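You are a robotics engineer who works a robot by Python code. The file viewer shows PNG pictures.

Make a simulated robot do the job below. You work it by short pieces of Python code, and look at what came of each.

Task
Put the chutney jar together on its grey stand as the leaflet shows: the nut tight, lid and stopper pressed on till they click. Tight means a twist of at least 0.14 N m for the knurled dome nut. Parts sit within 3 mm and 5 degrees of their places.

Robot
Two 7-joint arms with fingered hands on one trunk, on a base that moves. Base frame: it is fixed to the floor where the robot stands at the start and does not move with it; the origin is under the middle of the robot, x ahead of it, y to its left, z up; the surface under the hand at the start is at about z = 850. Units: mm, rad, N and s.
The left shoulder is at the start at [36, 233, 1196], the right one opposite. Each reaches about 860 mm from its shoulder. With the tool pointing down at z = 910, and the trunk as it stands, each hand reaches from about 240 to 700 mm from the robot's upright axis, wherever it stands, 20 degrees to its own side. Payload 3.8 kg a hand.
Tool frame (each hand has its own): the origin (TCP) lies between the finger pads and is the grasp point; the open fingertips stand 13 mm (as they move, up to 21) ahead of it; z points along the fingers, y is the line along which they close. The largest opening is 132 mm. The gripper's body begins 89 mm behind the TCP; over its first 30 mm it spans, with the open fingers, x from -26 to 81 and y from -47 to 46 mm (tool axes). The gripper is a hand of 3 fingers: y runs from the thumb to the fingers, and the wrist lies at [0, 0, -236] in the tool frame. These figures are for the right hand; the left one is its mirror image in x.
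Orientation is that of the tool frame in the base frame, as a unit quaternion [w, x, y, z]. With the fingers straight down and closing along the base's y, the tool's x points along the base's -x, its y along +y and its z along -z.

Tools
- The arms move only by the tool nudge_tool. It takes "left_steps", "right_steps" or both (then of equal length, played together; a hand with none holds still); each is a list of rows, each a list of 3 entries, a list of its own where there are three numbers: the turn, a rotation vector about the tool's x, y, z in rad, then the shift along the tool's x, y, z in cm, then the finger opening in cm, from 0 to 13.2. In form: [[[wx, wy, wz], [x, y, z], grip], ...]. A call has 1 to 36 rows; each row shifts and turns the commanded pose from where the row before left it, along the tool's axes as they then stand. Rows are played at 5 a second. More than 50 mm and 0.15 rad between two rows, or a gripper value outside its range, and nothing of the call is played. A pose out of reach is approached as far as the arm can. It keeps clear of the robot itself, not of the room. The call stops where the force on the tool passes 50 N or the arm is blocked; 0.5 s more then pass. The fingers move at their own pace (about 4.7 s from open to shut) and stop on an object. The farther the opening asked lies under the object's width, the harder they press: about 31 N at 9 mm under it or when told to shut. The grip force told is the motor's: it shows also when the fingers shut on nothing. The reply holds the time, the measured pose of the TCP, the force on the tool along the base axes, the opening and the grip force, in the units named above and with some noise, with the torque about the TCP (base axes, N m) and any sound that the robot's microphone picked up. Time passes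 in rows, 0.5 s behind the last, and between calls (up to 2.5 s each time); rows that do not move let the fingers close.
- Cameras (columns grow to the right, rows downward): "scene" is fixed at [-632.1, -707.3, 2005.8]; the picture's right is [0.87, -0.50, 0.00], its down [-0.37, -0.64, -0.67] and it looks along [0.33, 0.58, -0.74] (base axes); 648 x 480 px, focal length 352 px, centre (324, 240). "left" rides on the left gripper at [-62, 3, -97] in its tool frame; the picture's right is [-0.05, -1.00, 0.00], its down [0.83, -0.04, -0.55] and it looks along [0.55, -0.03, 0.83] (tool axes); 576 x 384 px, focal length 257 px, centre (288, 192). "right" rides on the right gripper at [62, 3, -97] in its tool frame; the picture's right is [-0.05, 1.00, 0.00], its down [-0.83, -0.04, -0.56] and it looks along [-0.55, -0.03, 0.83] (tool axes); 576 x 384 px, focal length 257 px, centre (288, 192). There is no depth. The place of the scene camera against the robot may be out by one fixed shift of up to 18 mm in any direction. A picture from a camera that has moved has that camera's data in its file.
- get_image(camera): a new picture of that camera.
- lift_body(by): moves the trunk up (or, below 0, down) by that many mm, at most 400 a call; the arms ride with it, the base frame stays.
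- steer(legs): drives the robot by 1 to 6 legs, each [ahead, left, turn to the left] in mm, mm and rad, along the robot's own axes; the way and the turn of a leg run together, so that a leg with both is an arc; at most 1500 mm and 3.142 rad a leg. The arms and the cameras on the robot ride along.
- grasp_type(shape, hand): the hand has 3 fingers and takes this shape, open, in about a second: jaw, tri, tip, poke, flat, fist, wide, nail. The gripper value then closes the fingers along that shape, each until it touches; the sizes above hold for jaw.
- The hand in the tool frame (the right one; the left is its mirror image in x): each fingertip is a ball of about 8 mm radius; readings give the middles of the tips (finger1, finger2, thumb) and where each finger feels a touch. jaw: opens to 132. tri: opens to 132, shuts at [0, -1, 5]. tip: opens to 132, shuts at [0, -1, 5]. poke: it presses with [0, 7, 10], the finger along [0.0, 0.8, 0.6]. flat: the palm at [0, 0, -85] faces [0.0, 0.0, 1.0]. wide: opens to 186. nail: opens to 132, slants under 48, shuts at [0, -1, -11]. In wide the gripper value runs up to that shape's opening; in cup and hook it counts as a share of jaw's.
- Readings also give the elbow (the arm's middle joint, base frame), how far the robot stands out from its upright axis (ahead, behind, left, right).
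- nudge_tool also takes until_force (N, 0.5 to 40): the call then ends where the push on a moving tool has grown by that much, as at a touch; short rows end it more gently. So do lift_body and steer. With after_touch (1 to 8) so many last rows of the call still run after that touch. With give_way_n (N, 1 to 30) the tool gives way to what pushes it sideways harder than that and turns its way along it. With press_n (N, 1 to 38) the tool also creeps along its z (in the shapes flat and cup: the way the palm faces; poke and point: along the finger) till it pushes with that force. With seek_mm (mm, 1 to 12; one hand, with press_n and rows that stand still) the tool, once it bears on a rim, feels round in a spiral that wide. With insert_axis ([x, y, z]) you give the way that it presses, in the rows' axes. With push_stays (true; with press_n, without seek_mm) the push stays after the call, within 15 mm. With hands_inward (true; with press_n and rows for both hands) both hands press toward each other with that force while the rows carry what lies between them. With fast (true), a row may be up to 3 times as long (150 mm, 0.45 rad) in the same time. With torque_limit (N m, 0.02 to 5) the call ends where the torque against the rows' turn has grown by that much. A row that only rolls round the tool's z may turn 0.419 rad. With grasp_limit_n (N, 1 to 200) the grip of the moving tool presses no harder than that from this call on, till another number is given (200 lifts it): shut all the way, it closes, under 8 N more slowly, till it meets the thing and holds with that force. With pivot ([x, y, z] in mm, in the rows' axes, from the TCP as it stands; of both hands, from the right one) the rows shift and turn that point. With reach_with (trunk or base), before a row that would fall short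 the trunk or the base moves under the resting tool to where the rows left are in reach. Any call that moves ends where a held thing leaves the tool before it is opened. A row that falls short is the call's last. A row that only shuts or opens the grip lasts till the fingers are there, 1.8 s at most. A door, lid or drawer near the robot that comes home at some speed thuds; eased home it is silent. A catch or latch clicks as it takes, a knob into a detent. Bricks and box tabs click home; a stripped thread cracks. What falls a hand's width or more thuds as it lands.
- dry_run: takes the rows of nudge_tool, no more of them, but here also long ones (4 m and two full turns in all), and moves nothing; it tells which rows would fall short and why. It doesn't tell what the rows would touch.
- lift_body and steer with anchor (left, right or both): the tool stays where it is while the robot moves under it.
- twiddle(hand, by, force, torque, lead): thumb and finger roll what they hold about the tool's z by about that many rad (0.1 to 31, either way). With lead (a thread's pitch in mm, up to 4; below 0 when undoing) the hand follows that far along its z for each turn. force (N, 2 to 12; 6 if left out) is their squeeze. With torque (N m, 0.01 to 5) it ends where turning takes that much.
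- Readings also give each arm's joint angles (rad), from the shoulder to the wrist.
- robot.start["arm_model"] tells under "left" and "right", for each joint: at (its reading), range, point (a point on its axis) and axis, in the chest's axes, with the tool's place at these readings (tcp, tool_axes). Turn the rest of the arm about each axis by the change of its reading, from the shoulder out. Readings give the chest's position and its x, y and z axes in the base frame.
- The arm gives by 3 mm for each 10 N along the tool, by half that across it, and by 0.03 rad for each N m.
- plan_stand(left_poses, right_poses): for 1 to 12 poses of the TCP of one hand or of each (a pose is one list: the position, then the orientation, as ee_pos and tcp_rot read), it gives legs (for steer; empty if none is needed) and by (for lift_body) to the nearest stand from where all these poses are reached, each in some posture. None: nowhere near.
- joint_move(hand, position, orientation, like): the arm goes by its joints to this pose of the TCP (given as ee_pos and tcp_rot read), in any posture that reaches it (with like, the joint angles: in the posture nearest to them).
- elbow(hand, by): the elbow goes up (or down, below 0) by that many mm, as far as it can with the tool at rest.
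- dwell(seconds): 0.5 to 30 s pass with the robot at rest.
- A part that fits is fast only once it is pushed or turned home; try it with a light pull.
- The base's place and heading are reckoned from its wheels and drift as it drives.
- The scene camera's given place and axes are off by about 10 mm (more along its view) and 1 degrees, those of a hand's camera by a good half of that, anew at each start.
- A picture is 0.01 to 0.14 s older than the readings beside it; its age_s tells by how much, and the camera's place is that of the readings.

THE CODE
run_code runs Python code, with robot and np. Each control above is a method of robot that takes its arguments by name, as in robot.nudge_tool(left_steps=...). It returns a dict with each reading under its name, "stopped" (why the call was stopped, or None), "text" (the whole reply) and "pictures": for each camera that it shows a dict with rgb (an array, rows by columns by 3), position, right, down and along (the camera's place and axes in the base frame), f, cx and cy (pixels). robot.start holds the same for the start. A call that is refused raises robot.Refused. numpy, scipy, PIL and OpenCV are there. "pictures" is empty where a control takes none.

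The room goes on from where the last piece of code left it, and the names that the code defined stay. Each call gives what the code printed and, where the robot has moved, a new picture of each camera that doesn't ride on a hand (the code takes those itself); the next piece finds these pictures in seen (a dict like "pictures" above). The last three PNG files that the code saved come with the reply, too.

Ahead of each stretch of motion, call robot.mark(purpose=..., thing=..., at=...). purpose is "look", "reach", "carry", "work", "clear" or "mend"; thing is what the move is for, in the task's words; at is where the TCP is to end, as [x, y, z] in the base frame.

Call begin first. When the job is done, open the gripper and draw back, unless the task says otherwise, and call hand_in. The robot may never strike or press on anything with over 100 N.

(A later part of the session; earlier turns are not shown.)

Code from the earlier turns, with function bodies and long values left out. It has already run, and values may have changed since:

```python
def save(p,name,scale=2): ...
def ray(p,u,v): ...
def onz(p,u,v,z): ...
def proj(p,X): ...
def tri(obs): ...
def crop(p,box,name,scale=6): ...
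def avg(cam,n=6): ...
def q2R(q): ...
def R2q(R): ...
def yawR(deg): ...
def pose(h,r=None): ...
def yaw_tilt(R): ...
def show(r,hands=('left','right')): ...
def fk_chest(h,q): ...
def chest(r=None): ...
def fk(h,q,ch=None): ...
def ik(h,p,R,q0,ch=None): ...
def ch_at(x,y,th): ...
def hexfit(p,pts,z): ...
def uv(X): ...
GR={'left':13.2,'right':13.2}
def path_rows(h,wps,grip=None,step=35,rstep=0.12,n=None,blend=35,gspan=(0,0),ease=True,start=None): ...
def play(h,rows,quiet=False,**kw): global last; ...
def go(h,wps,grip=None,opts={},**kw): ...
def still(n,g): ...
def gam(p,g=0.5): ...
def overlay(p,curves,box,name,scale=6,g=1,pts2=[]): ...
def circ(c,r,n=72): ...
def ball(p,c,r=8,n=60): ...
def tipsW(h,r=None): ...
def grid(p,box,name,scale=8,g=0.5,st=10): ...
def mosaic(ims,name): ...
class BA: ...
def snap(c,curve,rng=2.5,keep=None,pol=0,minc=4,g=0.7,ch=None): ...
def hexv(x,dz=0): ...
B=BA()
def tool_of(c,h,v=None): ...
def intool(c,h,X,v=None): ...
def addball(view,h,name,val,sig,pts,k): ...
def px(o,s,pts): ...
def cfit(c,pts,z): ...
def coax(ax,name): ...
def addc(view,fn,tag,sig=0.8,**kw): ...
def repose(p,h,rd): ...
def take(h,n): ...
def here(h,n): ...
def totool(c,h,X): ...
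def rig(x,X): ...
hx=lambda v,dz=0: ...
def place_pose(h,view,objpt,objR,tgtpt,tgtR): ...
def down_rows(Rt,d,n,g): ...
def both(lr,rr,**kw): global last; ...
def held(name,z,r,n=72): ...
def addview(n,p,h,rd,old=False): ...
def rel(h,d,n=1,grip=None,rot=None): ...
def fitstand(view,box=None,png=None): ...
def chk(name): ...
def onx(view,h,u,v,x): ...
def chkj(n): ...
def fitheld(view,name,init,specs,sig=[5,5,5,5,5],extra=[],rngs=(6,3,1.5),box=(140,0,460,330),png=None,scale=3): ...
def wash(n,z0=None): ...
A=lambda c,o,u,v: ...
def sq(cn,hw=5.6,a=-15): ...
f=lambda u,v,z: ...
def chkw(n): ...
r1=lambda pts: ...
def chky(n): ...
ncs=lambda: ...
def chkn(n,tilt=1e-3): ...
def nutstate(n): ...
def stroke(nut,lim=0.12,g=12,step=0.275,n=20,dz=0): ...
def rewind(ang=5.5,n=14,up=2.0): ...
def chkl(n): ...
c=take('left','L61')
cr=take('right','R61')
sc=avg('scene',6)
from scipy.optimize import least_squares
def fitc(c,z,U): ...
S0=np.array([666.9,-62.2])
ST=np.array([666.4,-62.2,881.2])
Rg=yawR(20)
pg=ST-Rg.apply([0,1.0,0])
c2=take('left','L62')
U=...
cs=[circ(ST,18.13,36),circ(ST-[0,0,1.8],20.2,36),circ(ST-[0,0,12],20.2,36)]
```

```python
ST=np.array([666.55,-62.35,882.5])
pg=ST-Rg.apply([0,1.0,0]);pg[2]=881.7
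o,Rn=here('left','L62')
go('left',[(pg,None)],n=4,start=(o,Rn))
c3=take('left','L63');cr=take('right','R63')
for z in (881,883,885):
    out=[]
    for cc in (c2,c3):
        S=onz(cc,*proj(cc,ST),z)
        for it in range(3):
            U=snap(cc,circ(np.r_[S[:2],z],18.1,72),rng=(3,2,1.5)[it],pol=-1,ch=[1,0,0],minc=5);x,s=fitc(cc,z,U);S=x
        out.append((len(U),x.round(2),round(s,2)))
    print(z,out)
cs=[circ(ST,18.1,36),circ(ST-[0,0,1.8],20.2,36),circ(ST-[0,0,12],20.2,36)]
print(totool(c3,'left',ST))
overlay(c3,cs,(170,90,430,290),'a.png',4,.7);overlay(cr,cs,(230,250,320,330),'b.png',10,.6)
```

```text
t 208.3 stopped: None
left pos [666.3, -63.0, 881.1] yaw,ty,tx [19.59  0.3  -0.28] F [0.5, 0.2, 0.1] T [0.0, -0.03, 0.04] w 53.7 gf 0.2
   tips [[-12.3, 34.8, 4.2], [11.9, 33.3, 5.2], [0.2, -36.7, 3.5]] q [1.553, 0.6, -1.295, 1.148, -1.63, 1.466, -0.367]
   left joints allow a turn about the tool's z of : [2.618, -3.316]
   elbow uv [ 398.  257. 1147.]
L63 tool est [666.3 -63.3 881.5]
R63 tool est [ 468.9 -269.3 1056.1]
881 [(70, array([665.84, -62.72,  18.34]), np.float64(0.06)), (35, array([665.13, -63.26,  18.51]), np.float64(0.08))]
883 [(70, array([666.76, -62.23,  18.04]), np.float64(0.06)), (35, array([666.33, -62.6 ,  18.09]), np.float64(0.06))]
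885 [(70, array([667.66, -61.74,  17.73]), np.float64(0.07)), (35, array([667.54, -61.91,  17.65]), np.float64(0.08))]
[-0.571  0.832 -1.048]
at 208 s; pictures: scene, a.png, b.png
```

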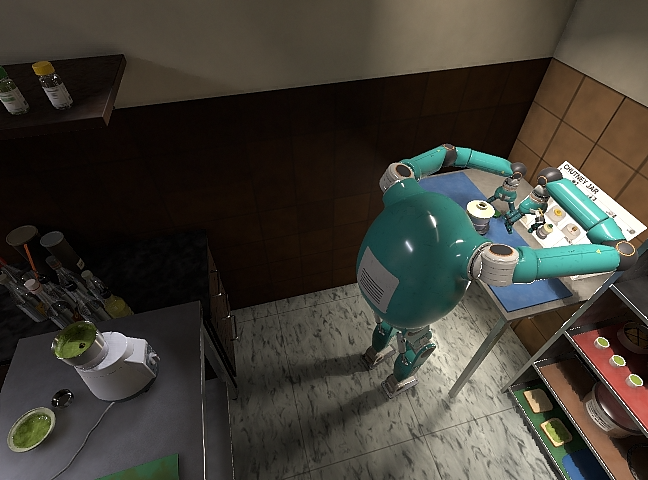

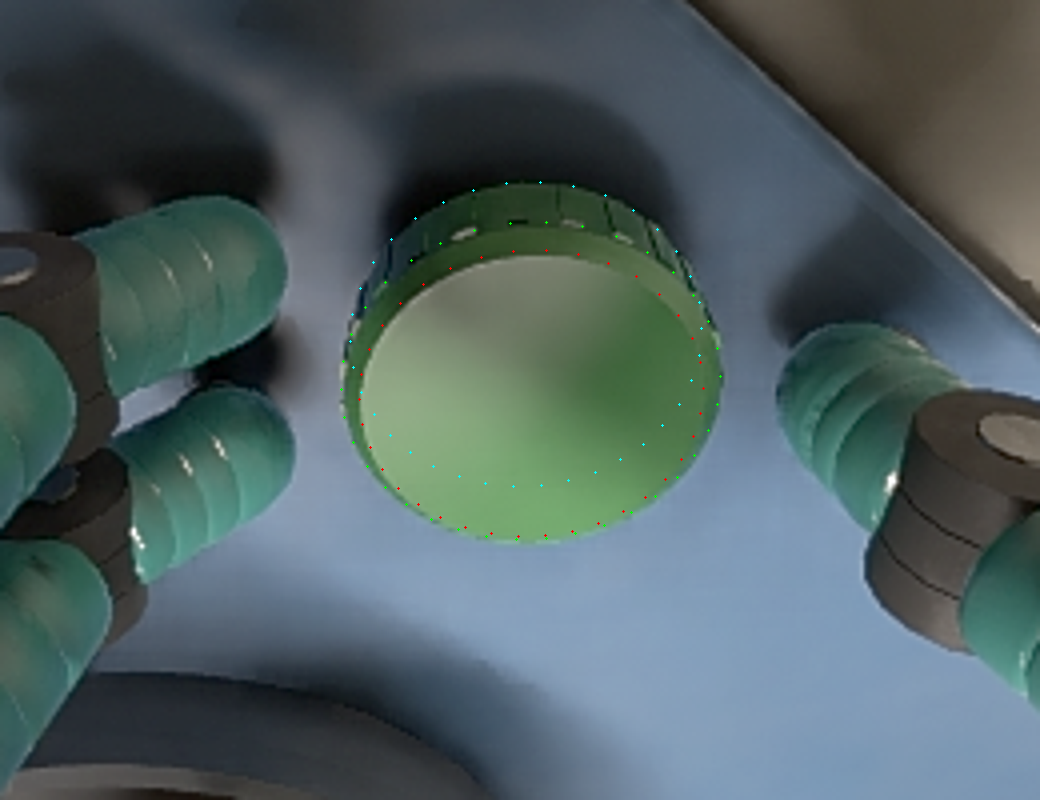

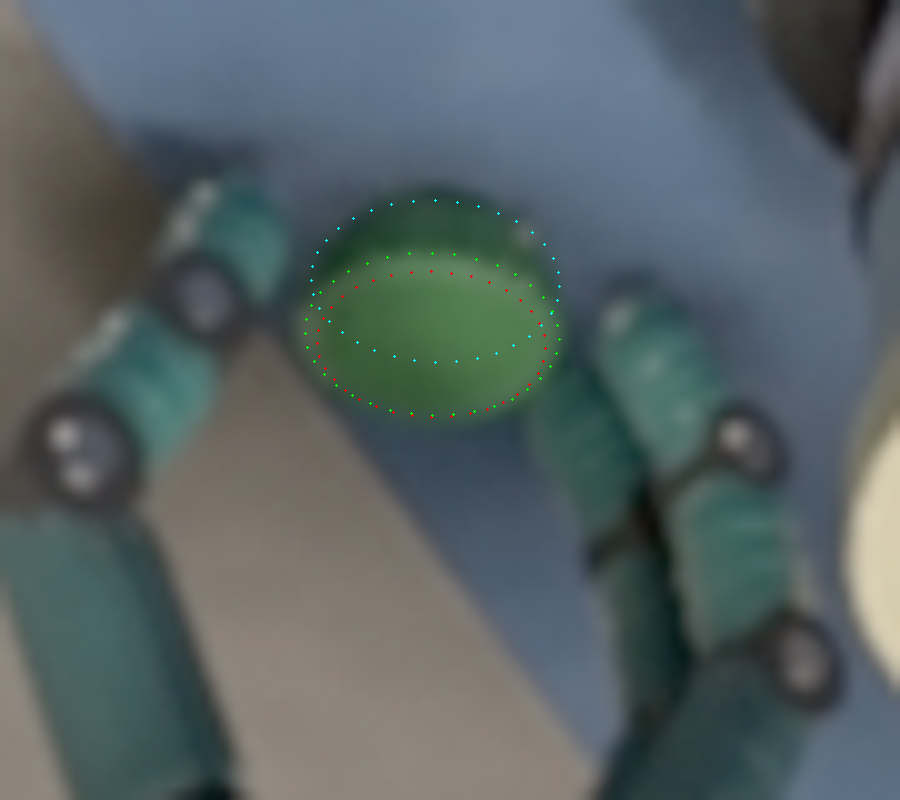

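```python
play('left',rel('left',[0,0,1.3],1,grip=4.6)+still(1,2.8)+still(2,2.8),grasp_limit_n=20)
ST=np.array([666.7,-62.4,883.5])
SS=[(0,18.0,dict(pol=-1,ch=[1,0,0],minc=4)),(-2,20.1,dict(pol=-1,ch=[0,1,-1],minc=8,keep=lambda q,n:n[1]>.6))]
c4=take('left','L64')
x=fitheld('L64','hs',np.r_[ST,0,0],SS,sig=[3,3,2,3,3],rngs=(4,2,1.5),box=(200,100,410,270),png='a.png',scale=5)
print(totool(c4,'left',x[:3]))
```

```text
t 209.9 stopped: None
left pos [666.3, -63.4, 883.9] yaw,ty,tx [19.59  0.3  -0.28] F [0.1, -0.3, 0.5] T [-0.03, 0.0, 0.02] w 33.7 gf 19.4
   tips [[-12.1, 23.9, 4.7], [12.2, 24.3, 5.0], [0.2, -24.6, 3.0]] q [1.555, 0.6, -1.293, 1.147, -1.627, 1.47, -0.367]
   left_mean force : [0.0, 0.17, -0.06]
   left_touch : [[-8.4, 18.7, 5.6], [9.8, 18.5, 3.7], [-0.8, -17.9, 3.4]]
   right_mean force : [-0.03, 0.2, -0.31]
   left joints allow a turn about the tool's z of : [2.618, -3.316]
   elbow uv [ 400.  255. 1150.]
L64 tool est [666.4 -63.3 883.6]
hs [665.71 -61.05 884.6   -0.85  -0.62] +- [0.19 0.1  0.34 0.46 0.44]
rms L64:hs=0.20 L64:hs=0.24
[-0.127  2.299 -1.   ]
at 210 s; pictures: scene, a.png
```

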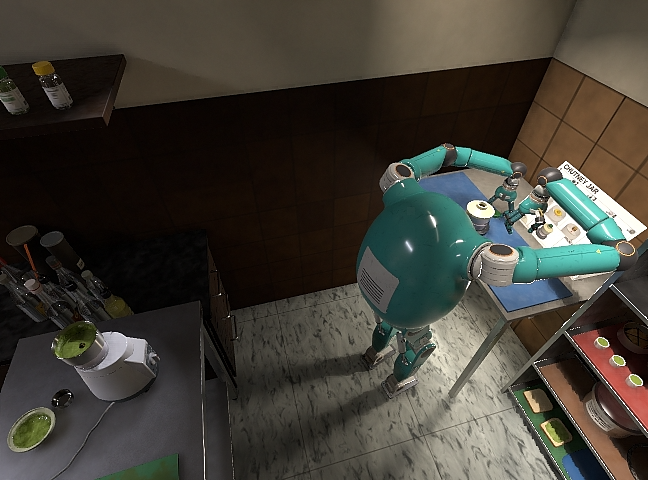

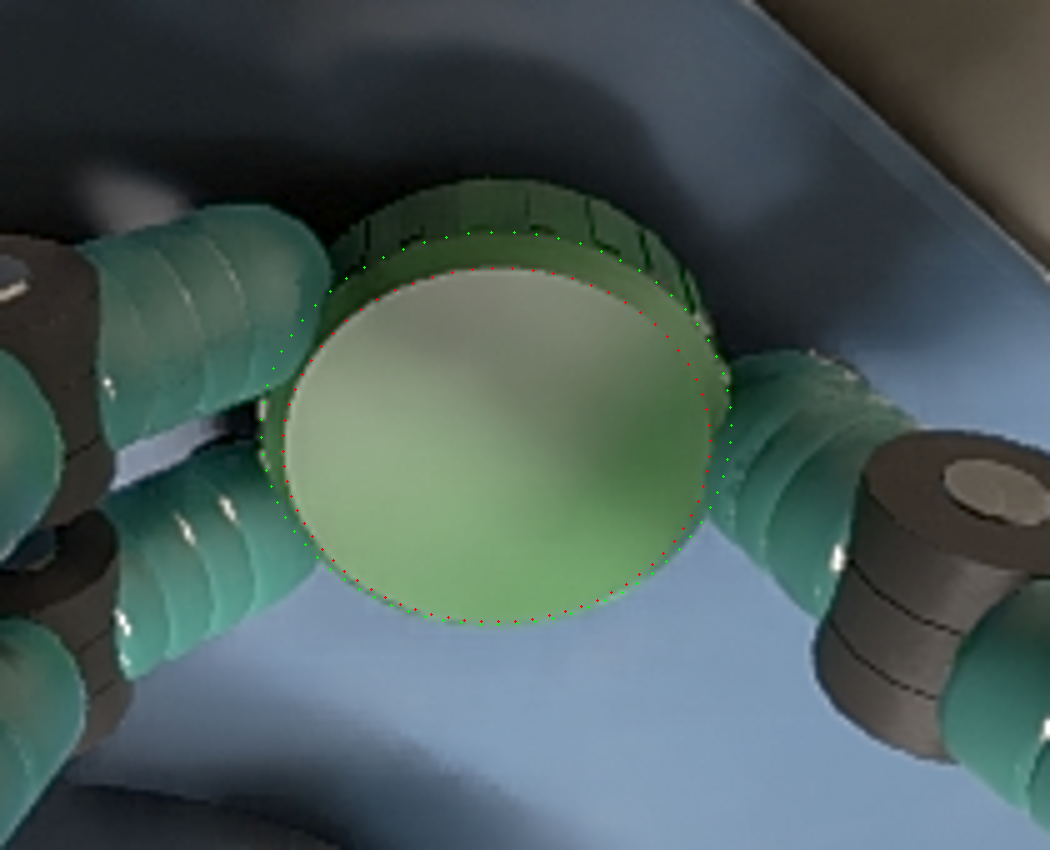

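```python
soff=totool(c4,'left',x[:3])
LID=np.array([526.9,-58.6,970.0])
pt=np.r_[LID[:2],1042]-Rg.apply([soff[0],soff[1],0])
robot.mark(purpose='carry',thing='stopper',at=[float(pt[0]),float(pt[1]),1009.0])
o,Rn=here('left','L64')
rows=path_rows('left',[(o+[0,0,60],None),((625,-62,1050),Rg),(pt,Rg)],n=16,blend=50,start=(o,Rn))
print(robot.dry_run(left_steps=rows)['text'])
play('left',rows)
def chks(n):
    c=take('left',n);x=fitheld(n,'hs',np.r_[intool(c,'left',soff),0,0],SS[:1],sig=[2,2,1,2,2],rngs=(3,2,1.5));print('stopper in tool',totool(c,'left',x[:3]))
    cs=[held('hs',0,18.0,36)(B.v,c),held('hs',-12,20.2,36)(B.v,c),held('hs',-21,15.8,36)(B.v,c),circ(LID,57.23),circ(LID+[0,0,27.5],23.1,48),circ(LID+[0,0,27.5],16.3,48)]
    overlay(c,cs,(140,0,440,290),'a.png',4,.8)
    cr=take('right','Rx');overlay(cr,cs,(300,240,440,384),'b.png',6,.7);return x
x=chks('L65')
```

```text
every row is in reach
left fingertips at the last pose, as now bent (base frame): [[530.0, -34.0, 1036.0], [508.0, -43.0, 1036.0], [536.0, -83.0, 1038.0]]
t 213.5 stopped: None
left pos [527.2, -60.3, 1041.9] yaw,ty,tx [20.15  0.02  0.11] F [-0.7, 0.3, -0.8] T [0.01, 0.03, -0.01] w 33.2 gf 16.7
   tips [[-12.1, 23.9, 4.7], [12.2, 24.3, 5.0], [-0.6, -24.3, 4.5]] q [1.712, 0.908, -1.133, 1.841, -1.401, 1.696, 0.105]
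   left_touch : [[-9.1, 19.6, 5.0], [10.6, 18.8, 5.2], [-0.7, -18.6, 3.9]]
   left joints allow a turn about the tool's z of : [3.142, -2.967]
   elbow uv [ 359.  321. 1236.]
L65 tool est [ 527.1  -60.3 1041.7]
hs [ 526.6   -58.37 1042.88   -0.43   -0.26] +- [0.19 0.1  0.33 0.73 0.56]
rms L65:hs=0.41
stopper in tool [-0.173  2.031 -1.167]
Rx tool est [ 468.9 -269.3 1056.2]
at 214 s; pictures: scene, a.png, b.png
```

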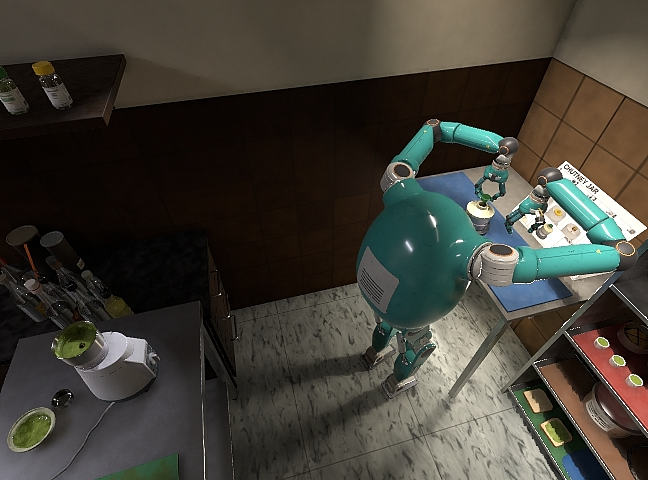

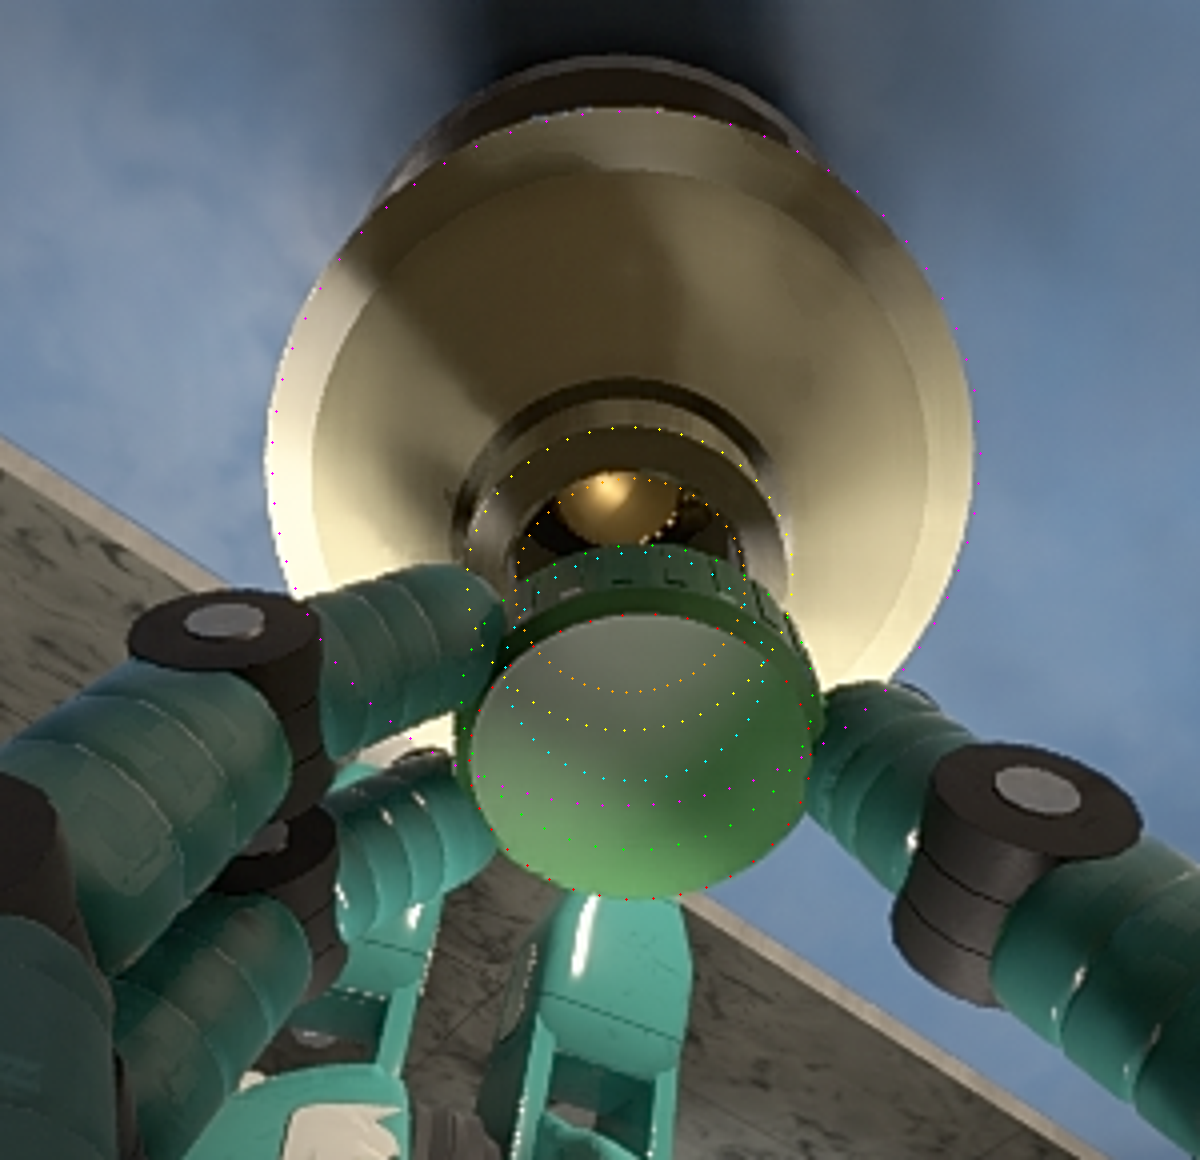

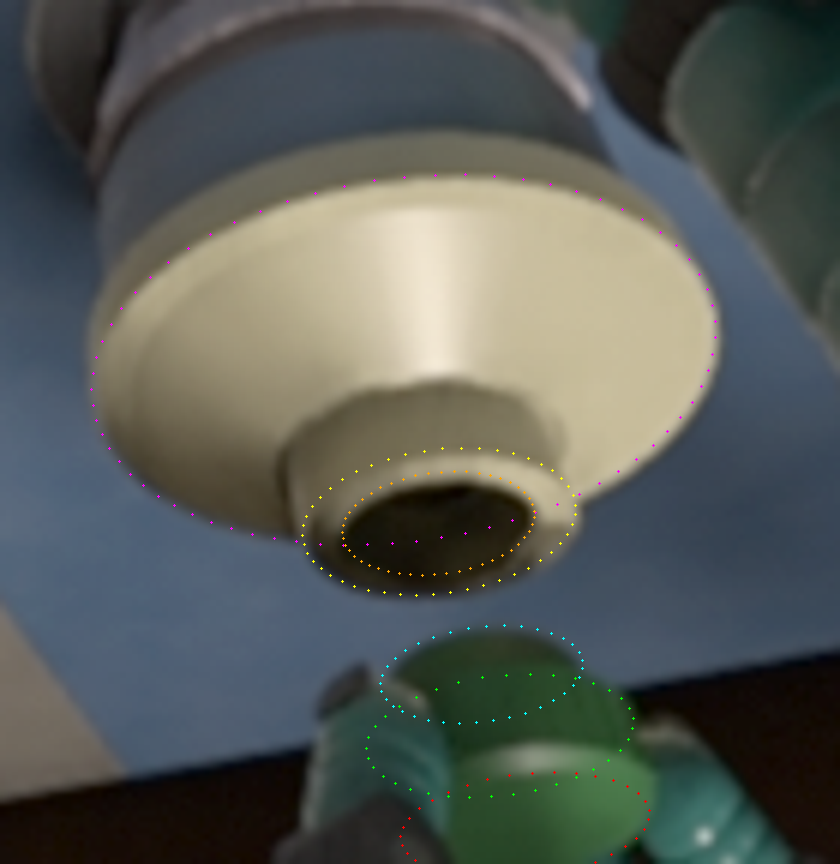

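```python
LL=[(0,57.23,dict(pol=-1,ch=[1,.5,-1],keep=lambda q,n:abs(n[0])>.6 and q[1]<140,minc=8)),(27.5,16.3,dict(pol=0,keep=lambda q,n:n[1]<-.35,minc=4)),(27.5,23.1,dict(pol=0,keep=lambda q,n:n[1]<-.15,minc=3))]
xl=fitheld('L65','ll',np.r_[LID,0,0],LL,sig=[3,3,2,.7,.7],rngs=(3,2,1.5),box=(190,10,400,170),png='a.png',scale=5)
print(xl,B.v['hs'])
```

```text
ll [526.71 -57.52 969.86  -0.05   0.2 ] +- [0.13 0.1  0.38 0.22 0.33]
rms L65:ll=0.19 L65:ll=0.54 L65:ll=0.43
[526.707 -57.517 969.86   -0.045   0.201] [ 526.603  -58.369 1042.879   -0.426   -0.262]
at 214 s; pictures: a.png
```

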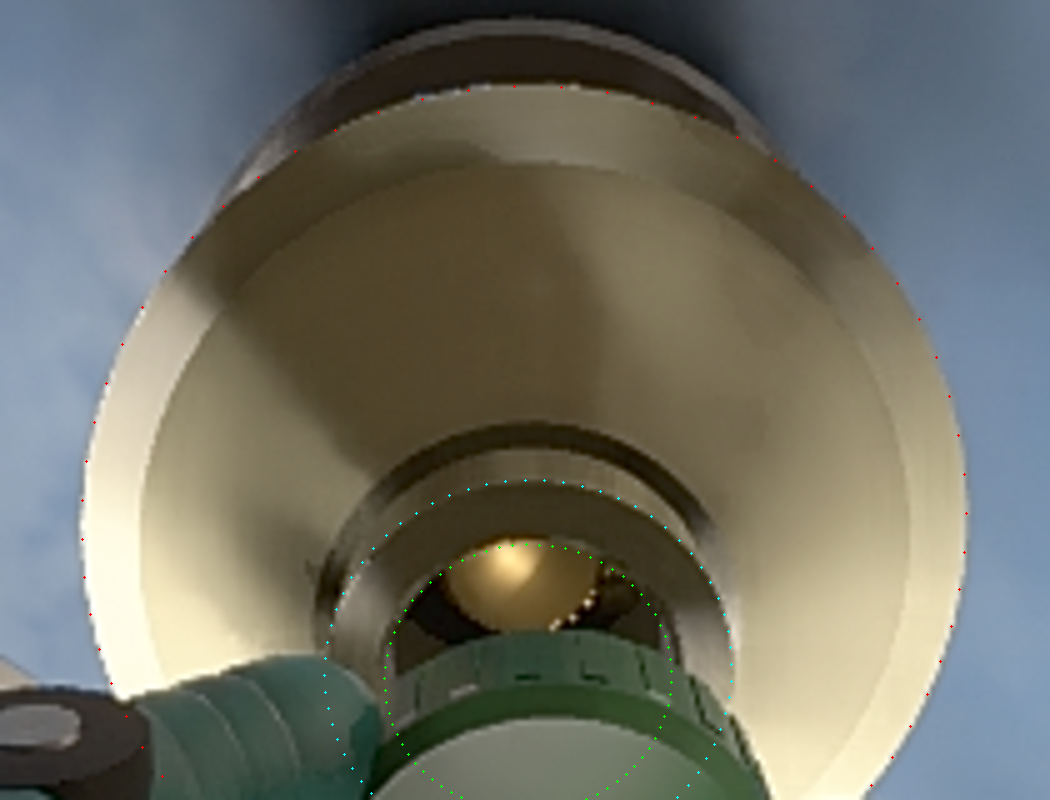

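```python
LID=np.array([526.75,-57.7,969.9])
play('left',rel('left',[0.2,0.85,-20.5],4)+still(1,GR['left']))
x=chks('L66')
xl=fitheld('L66','ll',np.r_[LID,0,0],[LL[0],LL[2]],sig=[3,3,1,.4,.4],rngs=(3,2,1.5));print(xl,x,xl[:2]-x[:2])
```

```text
t 214.6 stopped: None
left pos [527.1, -60.3, 1021.4] yaw,ty,tx [20.04  0.02  0.11] F [-0.3, -0.2, 0.7] T [-0.02, -0.02, -0.02] w 33.2 gf 17.3
   tips [[-12.1, 23.9, 4.7], [12.2, 24.3, 5.0], [-0.6, -24.3, 4.5]] q [1.679, 0.904, -1.15, 1.859, -1.436, 1.669, 0.108]
   left_touch : [[-8.6, 19.1, 5.2], [10.3, 19.8, 4.6], [0.1, -18.5, 4.3]]
   left joints allow a turn about the tool's z of : [2.967, -2.967]
   elbow uv [ 354.  322. 1224.]
L66 tool est [ 527.2  -60.1 1021. ]
hs [ 526.54  -58.2  1022.16   -0.89    0.15] +- [0.19 0.11 0.33 0.82 0.6 ]
rms L66:hs=0.31
stopper in tool [-0.071  2.028 -1.117]
Rx tool est [ 468.9 -269.1 1056.1]
ll [527.07 -58.26 969.78   0.03   0.52] +- [0.11 0.09 0.34 0.2  0.26]
rms L66:ll=0.45 L66:ll=0.19
[527.075 -58.262 969.779   0.028   0.519] [ 526.539  -58.203 1022.162   -0.893    0.154] [ 0.536 -0.059]
at 215 s; pictures: scene, a.png, b.png
```

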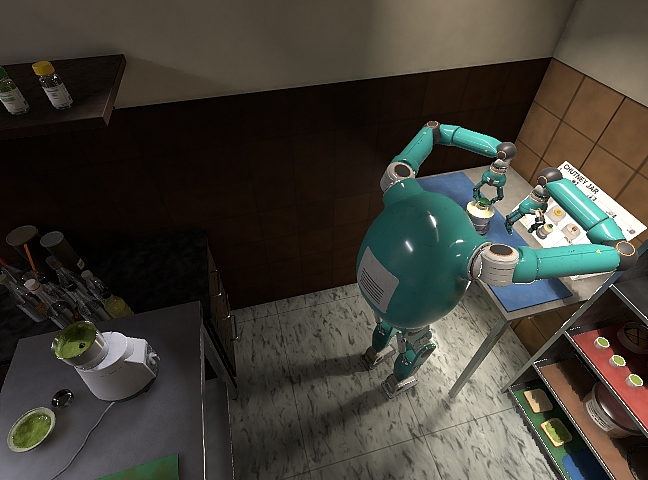

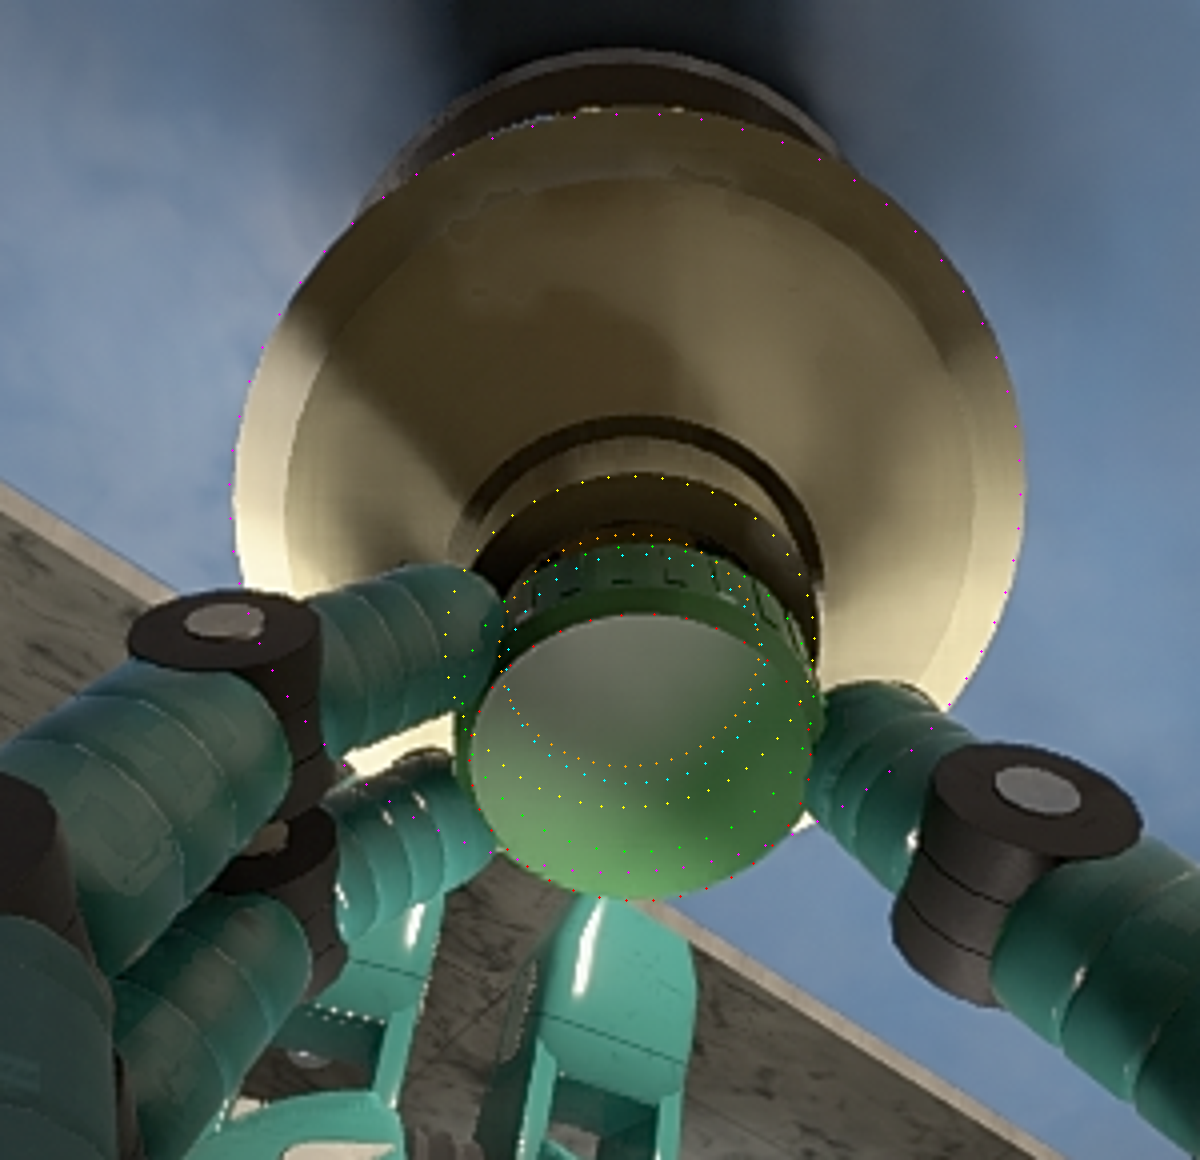

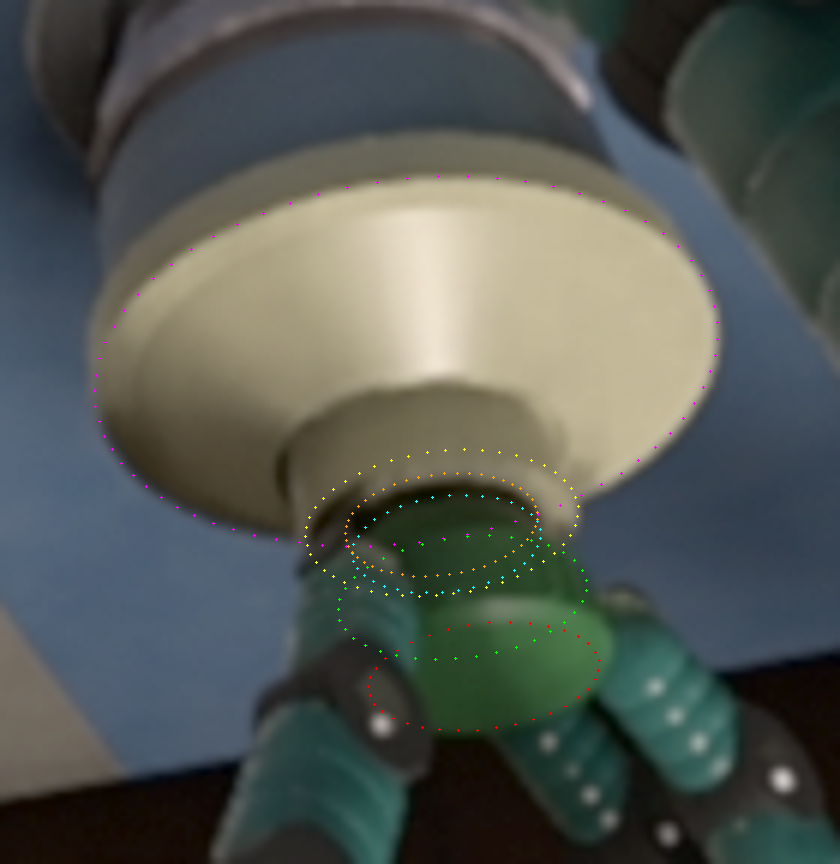

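```python
play('left',rel('left',[0.8,0.1,-1.5],1)+rel('left',[0,0,-15],9),until_force=4)
x=chks('L67')
xl=fitheld('L67','ll',np.r_[LID,0,0],[LL[0],LL[2]],sig=[3,3,1,.4,.4],rngs=(3,2,1.5));print(xl,x,xl[:3]-x[:3])
```

```text
t 216.8 stopped: stopped in row 8 (left hand): the force on the tool changed by as much as was asked; the commanded pose now lies on the row's line, as far along as the tool got
left pos [527.3, -60.5, 1011.7] yaw,ty,tx [20.04  0.04  0.23] F [1.1, -0.5, 0.6] T [0.04, 0.0, -0.03] w 32.9 gf 17.5
   tips [[-12.1, 23.9, 4.7], [12.2, 24.3, 5.0], [-0.6, -24.3, 4.5]] q [1.663, 0.897, -1.159, 1.857, -1.456, 1.656, 0.105]
   left_touch : [[-9.5, 19.9, 4.8], [10.0, 19.6, 4.7], [0.0, -18.1, 4.3]]
   left joints allow a turn about the tool's z of : [2.967, -2.967]
   stopped in row 8 (left hand) : the force on the tool changed by as much as was asked; the commanded pose now lies on the row's line, as far along as the tool got
   elbow uv [ 357.  323. 1218.]
L67 tool est [ 527.6  -60.4 1011.6]
hs [ 526.7   -58.64 1013.09   -2.79    2.55] +- [0.2  0.1  0.36 0.78 0.65]
rms L67:hs=0.41
stopper in tool [ 0.205  1.964 -1.486]
Rx tool est [ 468.7 -269.1 1056.1]
ll [525.8  -58.36 969.51   0.09   0.64] +- [0.1  0.08 0.38 0.21 0.28]
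rms L67:ll=0.56 L67:ll=0.42
[525.803 -58.357 969.512   0.091   0.64 ] [ 526.698  -58.64  1013.088   -2.794    2.548] [ -0.896   0.284 -43.576]
at 217 s; pictures: scene, a.png, b.png
```

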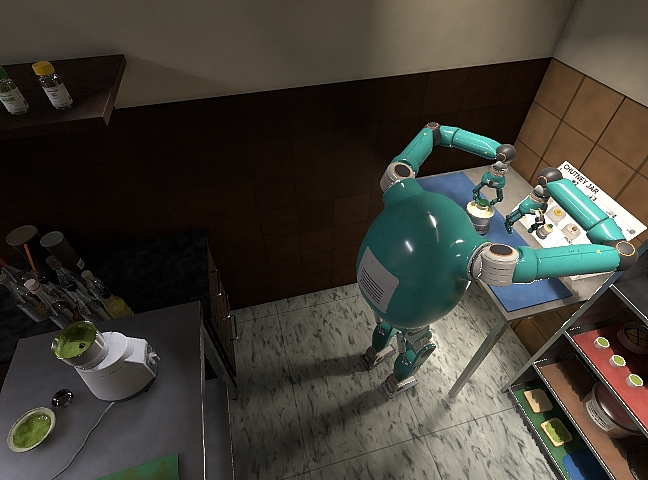

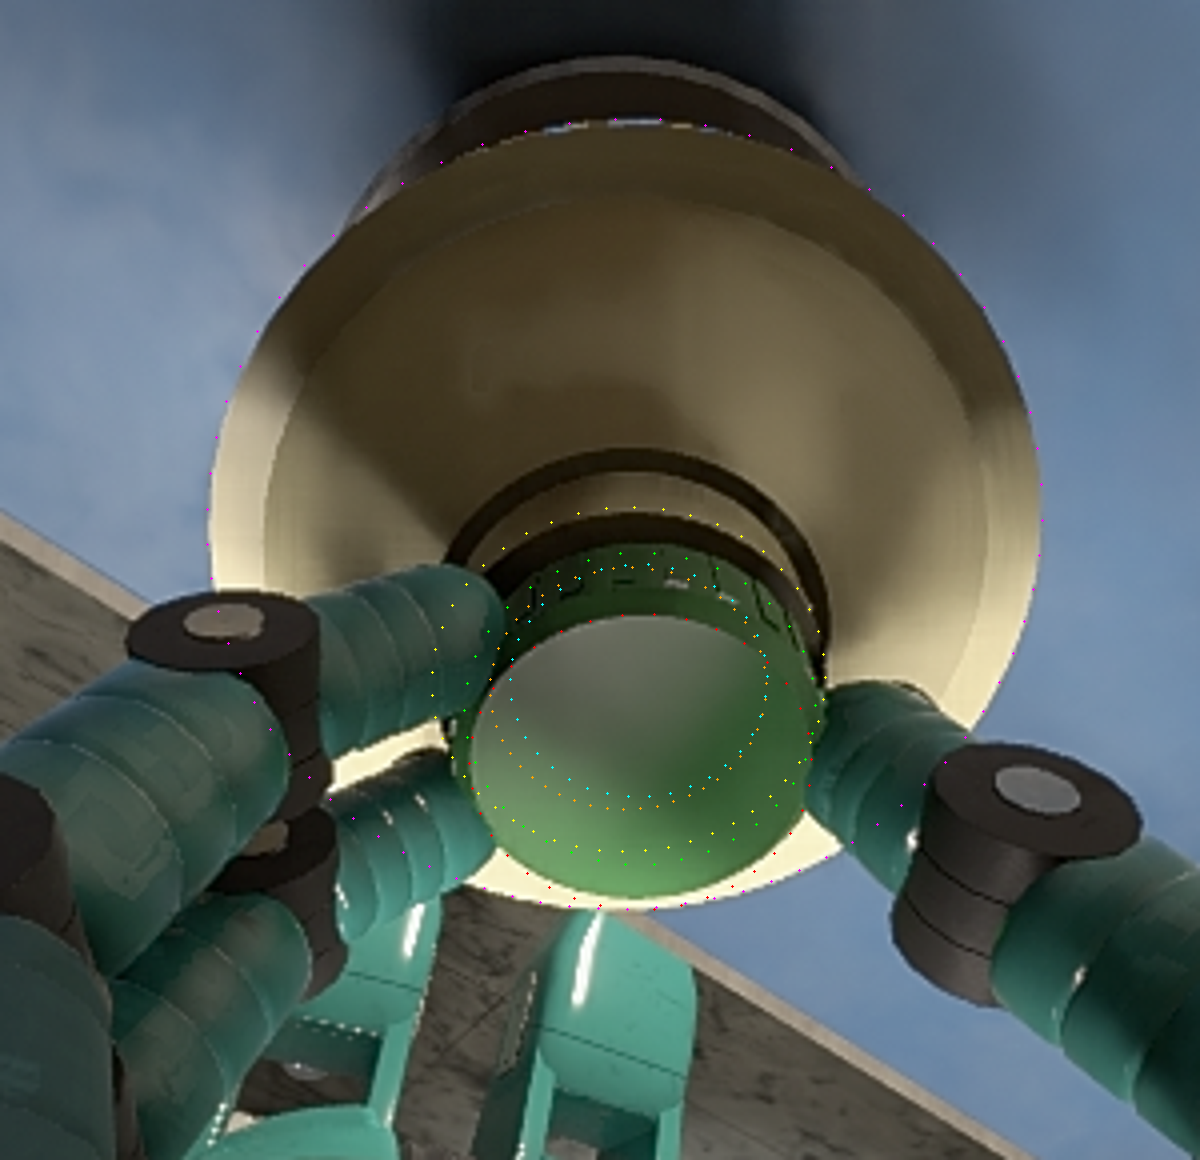

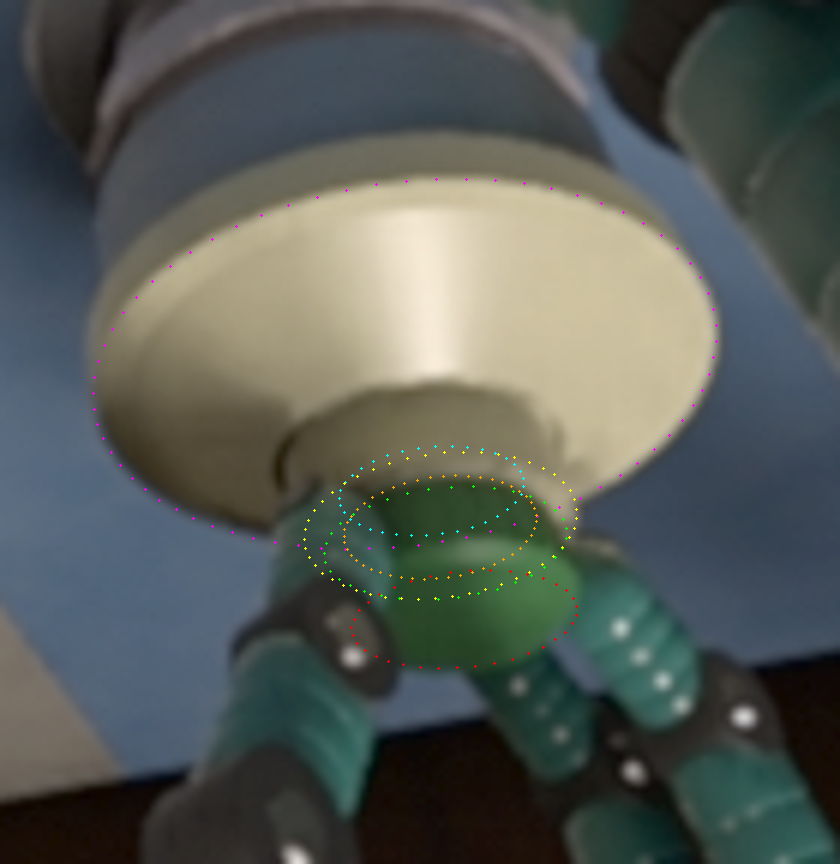

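```python
robot.mark(purpose='work',thing='stopper',at=[527.3,-60.4,1008.0])
r=play('left',rel('left',[-0.4,0,0],1)+still(9,GR['left']),press_n=22)
SS[0]=(0,18.0,dict(pol=-1,ch=[1,0,0],minc=4,keep=lambda q,n:n[1]<.5))
x=chks('L68')
xl=fitheld('L68','ll',np.r_[LID,0,0],[LL[0],LL[2]],sig=[3,3,1,.4,.4],rngs=(3,2,1.5));print(xl,x,xl[:3]-x[:3])
```

```text
t 218.9 stopped: None
left pos [527.4, -59.5, 1009.9] yaw,ty,tx [20.04 -0.22  0.74] F [-1.6, 2.9, 21.1] T [0.45, 0.16, 0.05] w 34.2 gf 20.0
   tips [[-12.7, 23.6, 4.4], [11.8, 24.3, 3.9], [-0.6, -24.3, 4.5]] q [1.663, 0.892, -1.164, 1.852, -1.463, 1.662, 0.106]
   left_mean force : [-2.04, 2.61, 20.66]
   left_touch : [[-7.5, 21.5, 8.9], [8.8, 21.1, 8.1], [0.0, -17.5, 3.7]]
   right_mean force : [-0.03, 0.13, 0.01]
   left joints allow a turn about the tool's z of : [2.967, -2.793]
   heard : snap
   elbow uv [ 357.  321. 1219.]
L68 tool est [ 527.9  -59.6 1009.6]
hs [ 527.31  -57.9  1011.1     0.39    0.11] +- [0.23 0.11 0.36 1.05 1.23]
rms L68:hs=0.18
stopper in tool [-0.025  1.866 -1.495]
Rx tool est [ 467.4 -269.1 1055.5]
ll [526.42 -58.03 969.15  -0.     0.65] +- [0.09 0.09 0.38 0.21 0.27]
rms L68:ll=0.64 L68:ll=0.27
[526.419 -58.031 969.152  -0.001   0.645] [ 527.309  -57.901 1011.104    0.391    0.11 ] [ -0.891  -0.13  -41.952]
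at 219 s; pictures: scene, a.png, b.png
```

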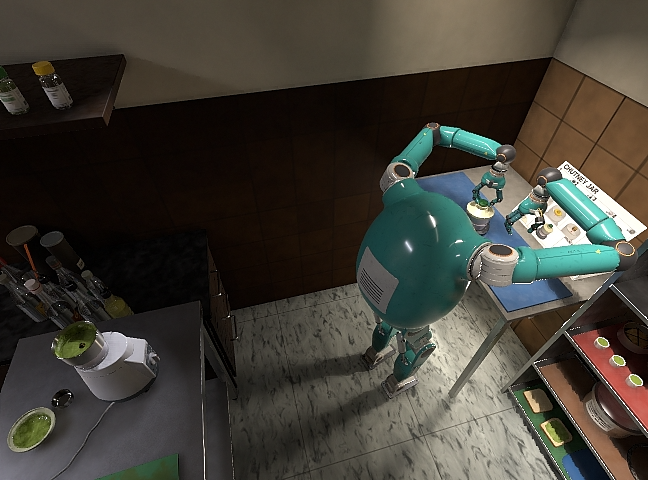

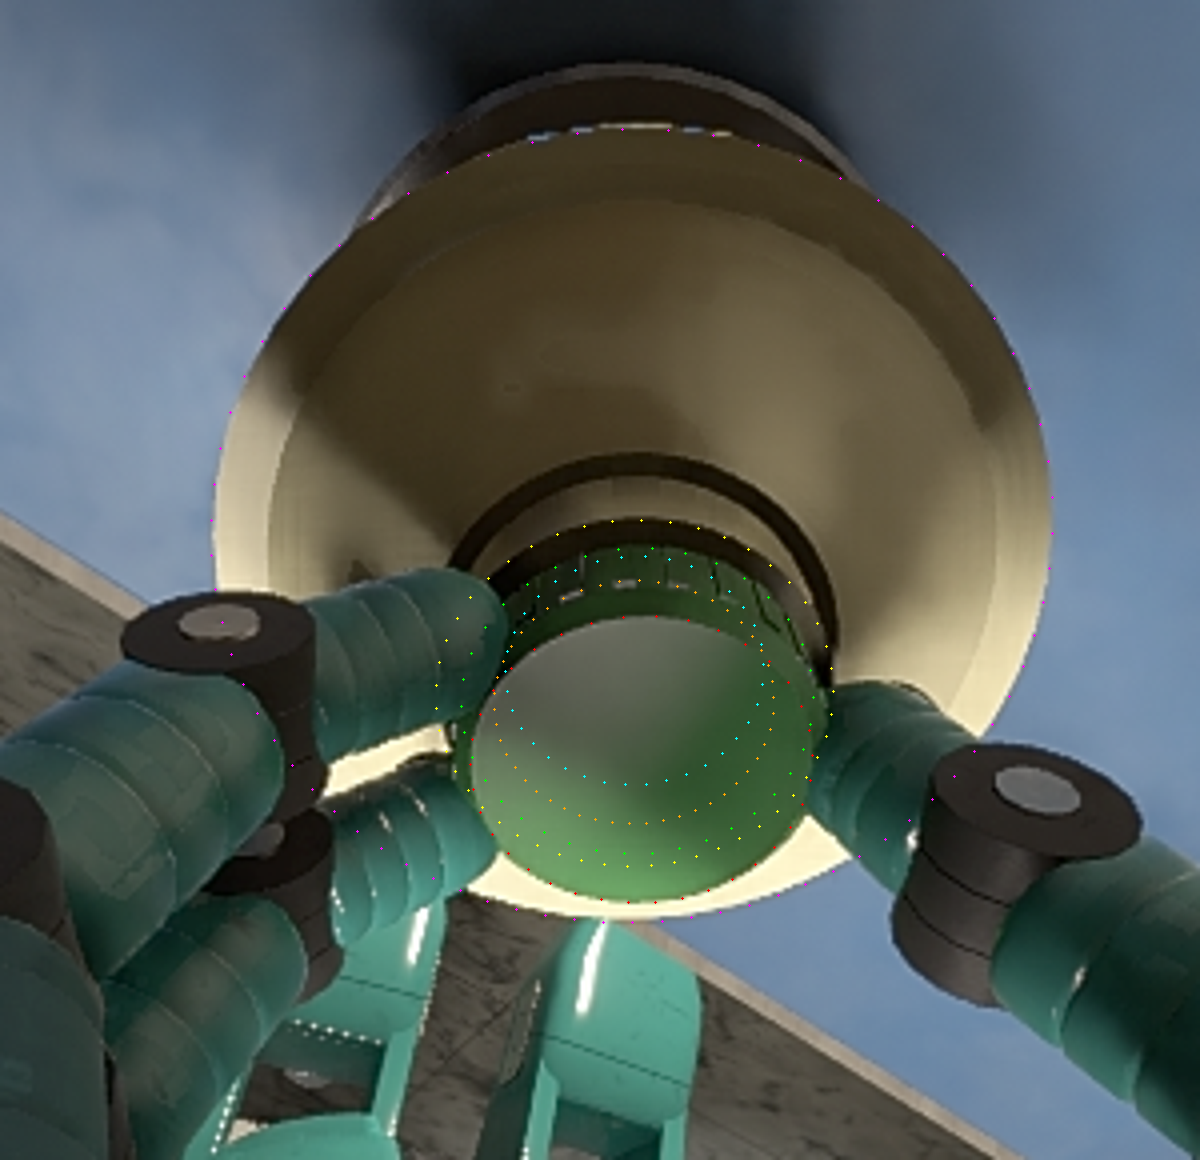

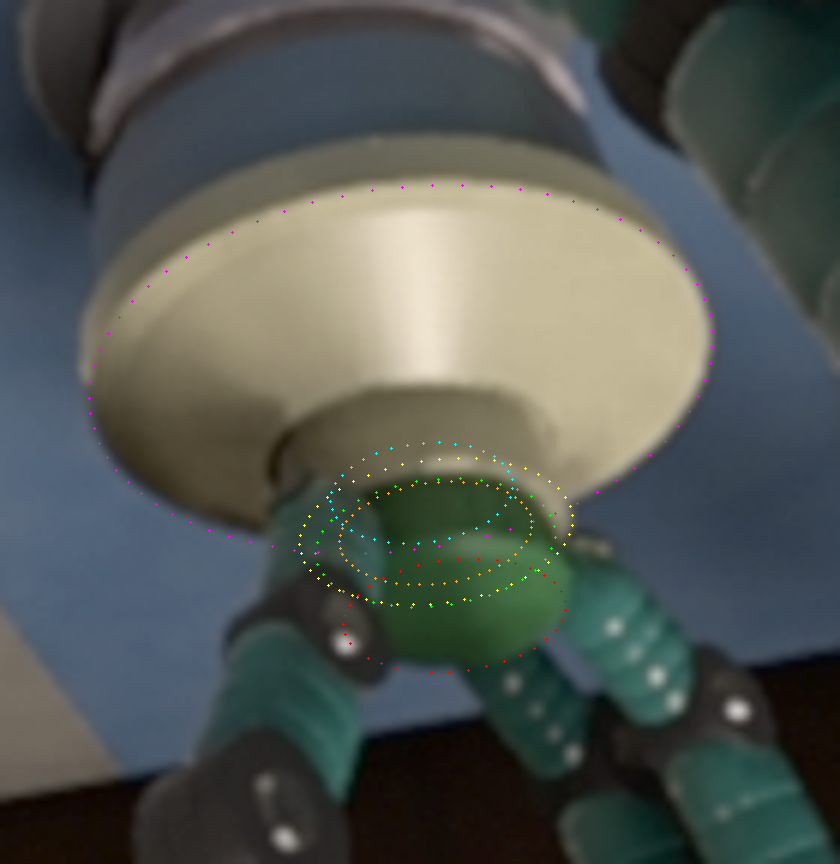

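```python
r=play('left',rel('left',[0,0,10.5],5)+still(3,GR['left']))
x=chks('L69')
xl=fitheld('L69','ll',np.r_[LID,0,0],[LL[0],LL[2]],sig=[3,3,1,.4,.4],rngs=(3,2,1.5));print(xl,x,xl[:3]-x[:3])
```

```text
t 220.6 stopped: None
left pos [528.5, -61.0, 1012.2] yaw,ty,tx [20.04  0.   -0.  ] F [0.2, -0.2, 0.3] T [0.0, 0.0, -0.02] w 33.2 gf 19.1
   tips [[-11.5, 24.0, 4.7], [11.8, 24.3, 3.9], [-0.6, -24.3, 4.5]] q [1.663, 0.899, -1.157, 1.859, -1.457, 1.658, 0.106]
   left_mean force : [-0.23, 0.57, -0.32]
   left_touch : [[-8.3, 19.3, 4.5], [9.6, 19.5, 3.9], [0.6, -17.9, 4.9]]
   right_mean force : [0.14, 0.02, -0.23]
   left joints allow a turn about the tool's z of : [2.967, -2.967]
   heard : pop
   elbow uv [ 356.  323. 1220.]
L69 tool est [ 528.7  -60.7 1012.1]
hs [ 528.1   -58.67 1013.4    -0.89    0.18] +- [0.21 0.11 0.35 0.97 1.15]
rms L69:hs=0.27
stopper in tool [-0.161  2.054 -1.266]
Rx tool est [ 469.7 -269.  1055.7]
ll [526.99 -58.67 969.75  -0.09   0.62] +- [0.1  0.08 0.37 0.2  0.27]
rms L69:ll=0.62 L69:ll=0.34
[526.988 -58.675 969.751  -0.092   0.622] [ 528.1    -58.675 1013.396   -0.886    0.178] [ -1.112  -0.    -43.645]
at 221 s; pictures: scene, a.png, b.png
```

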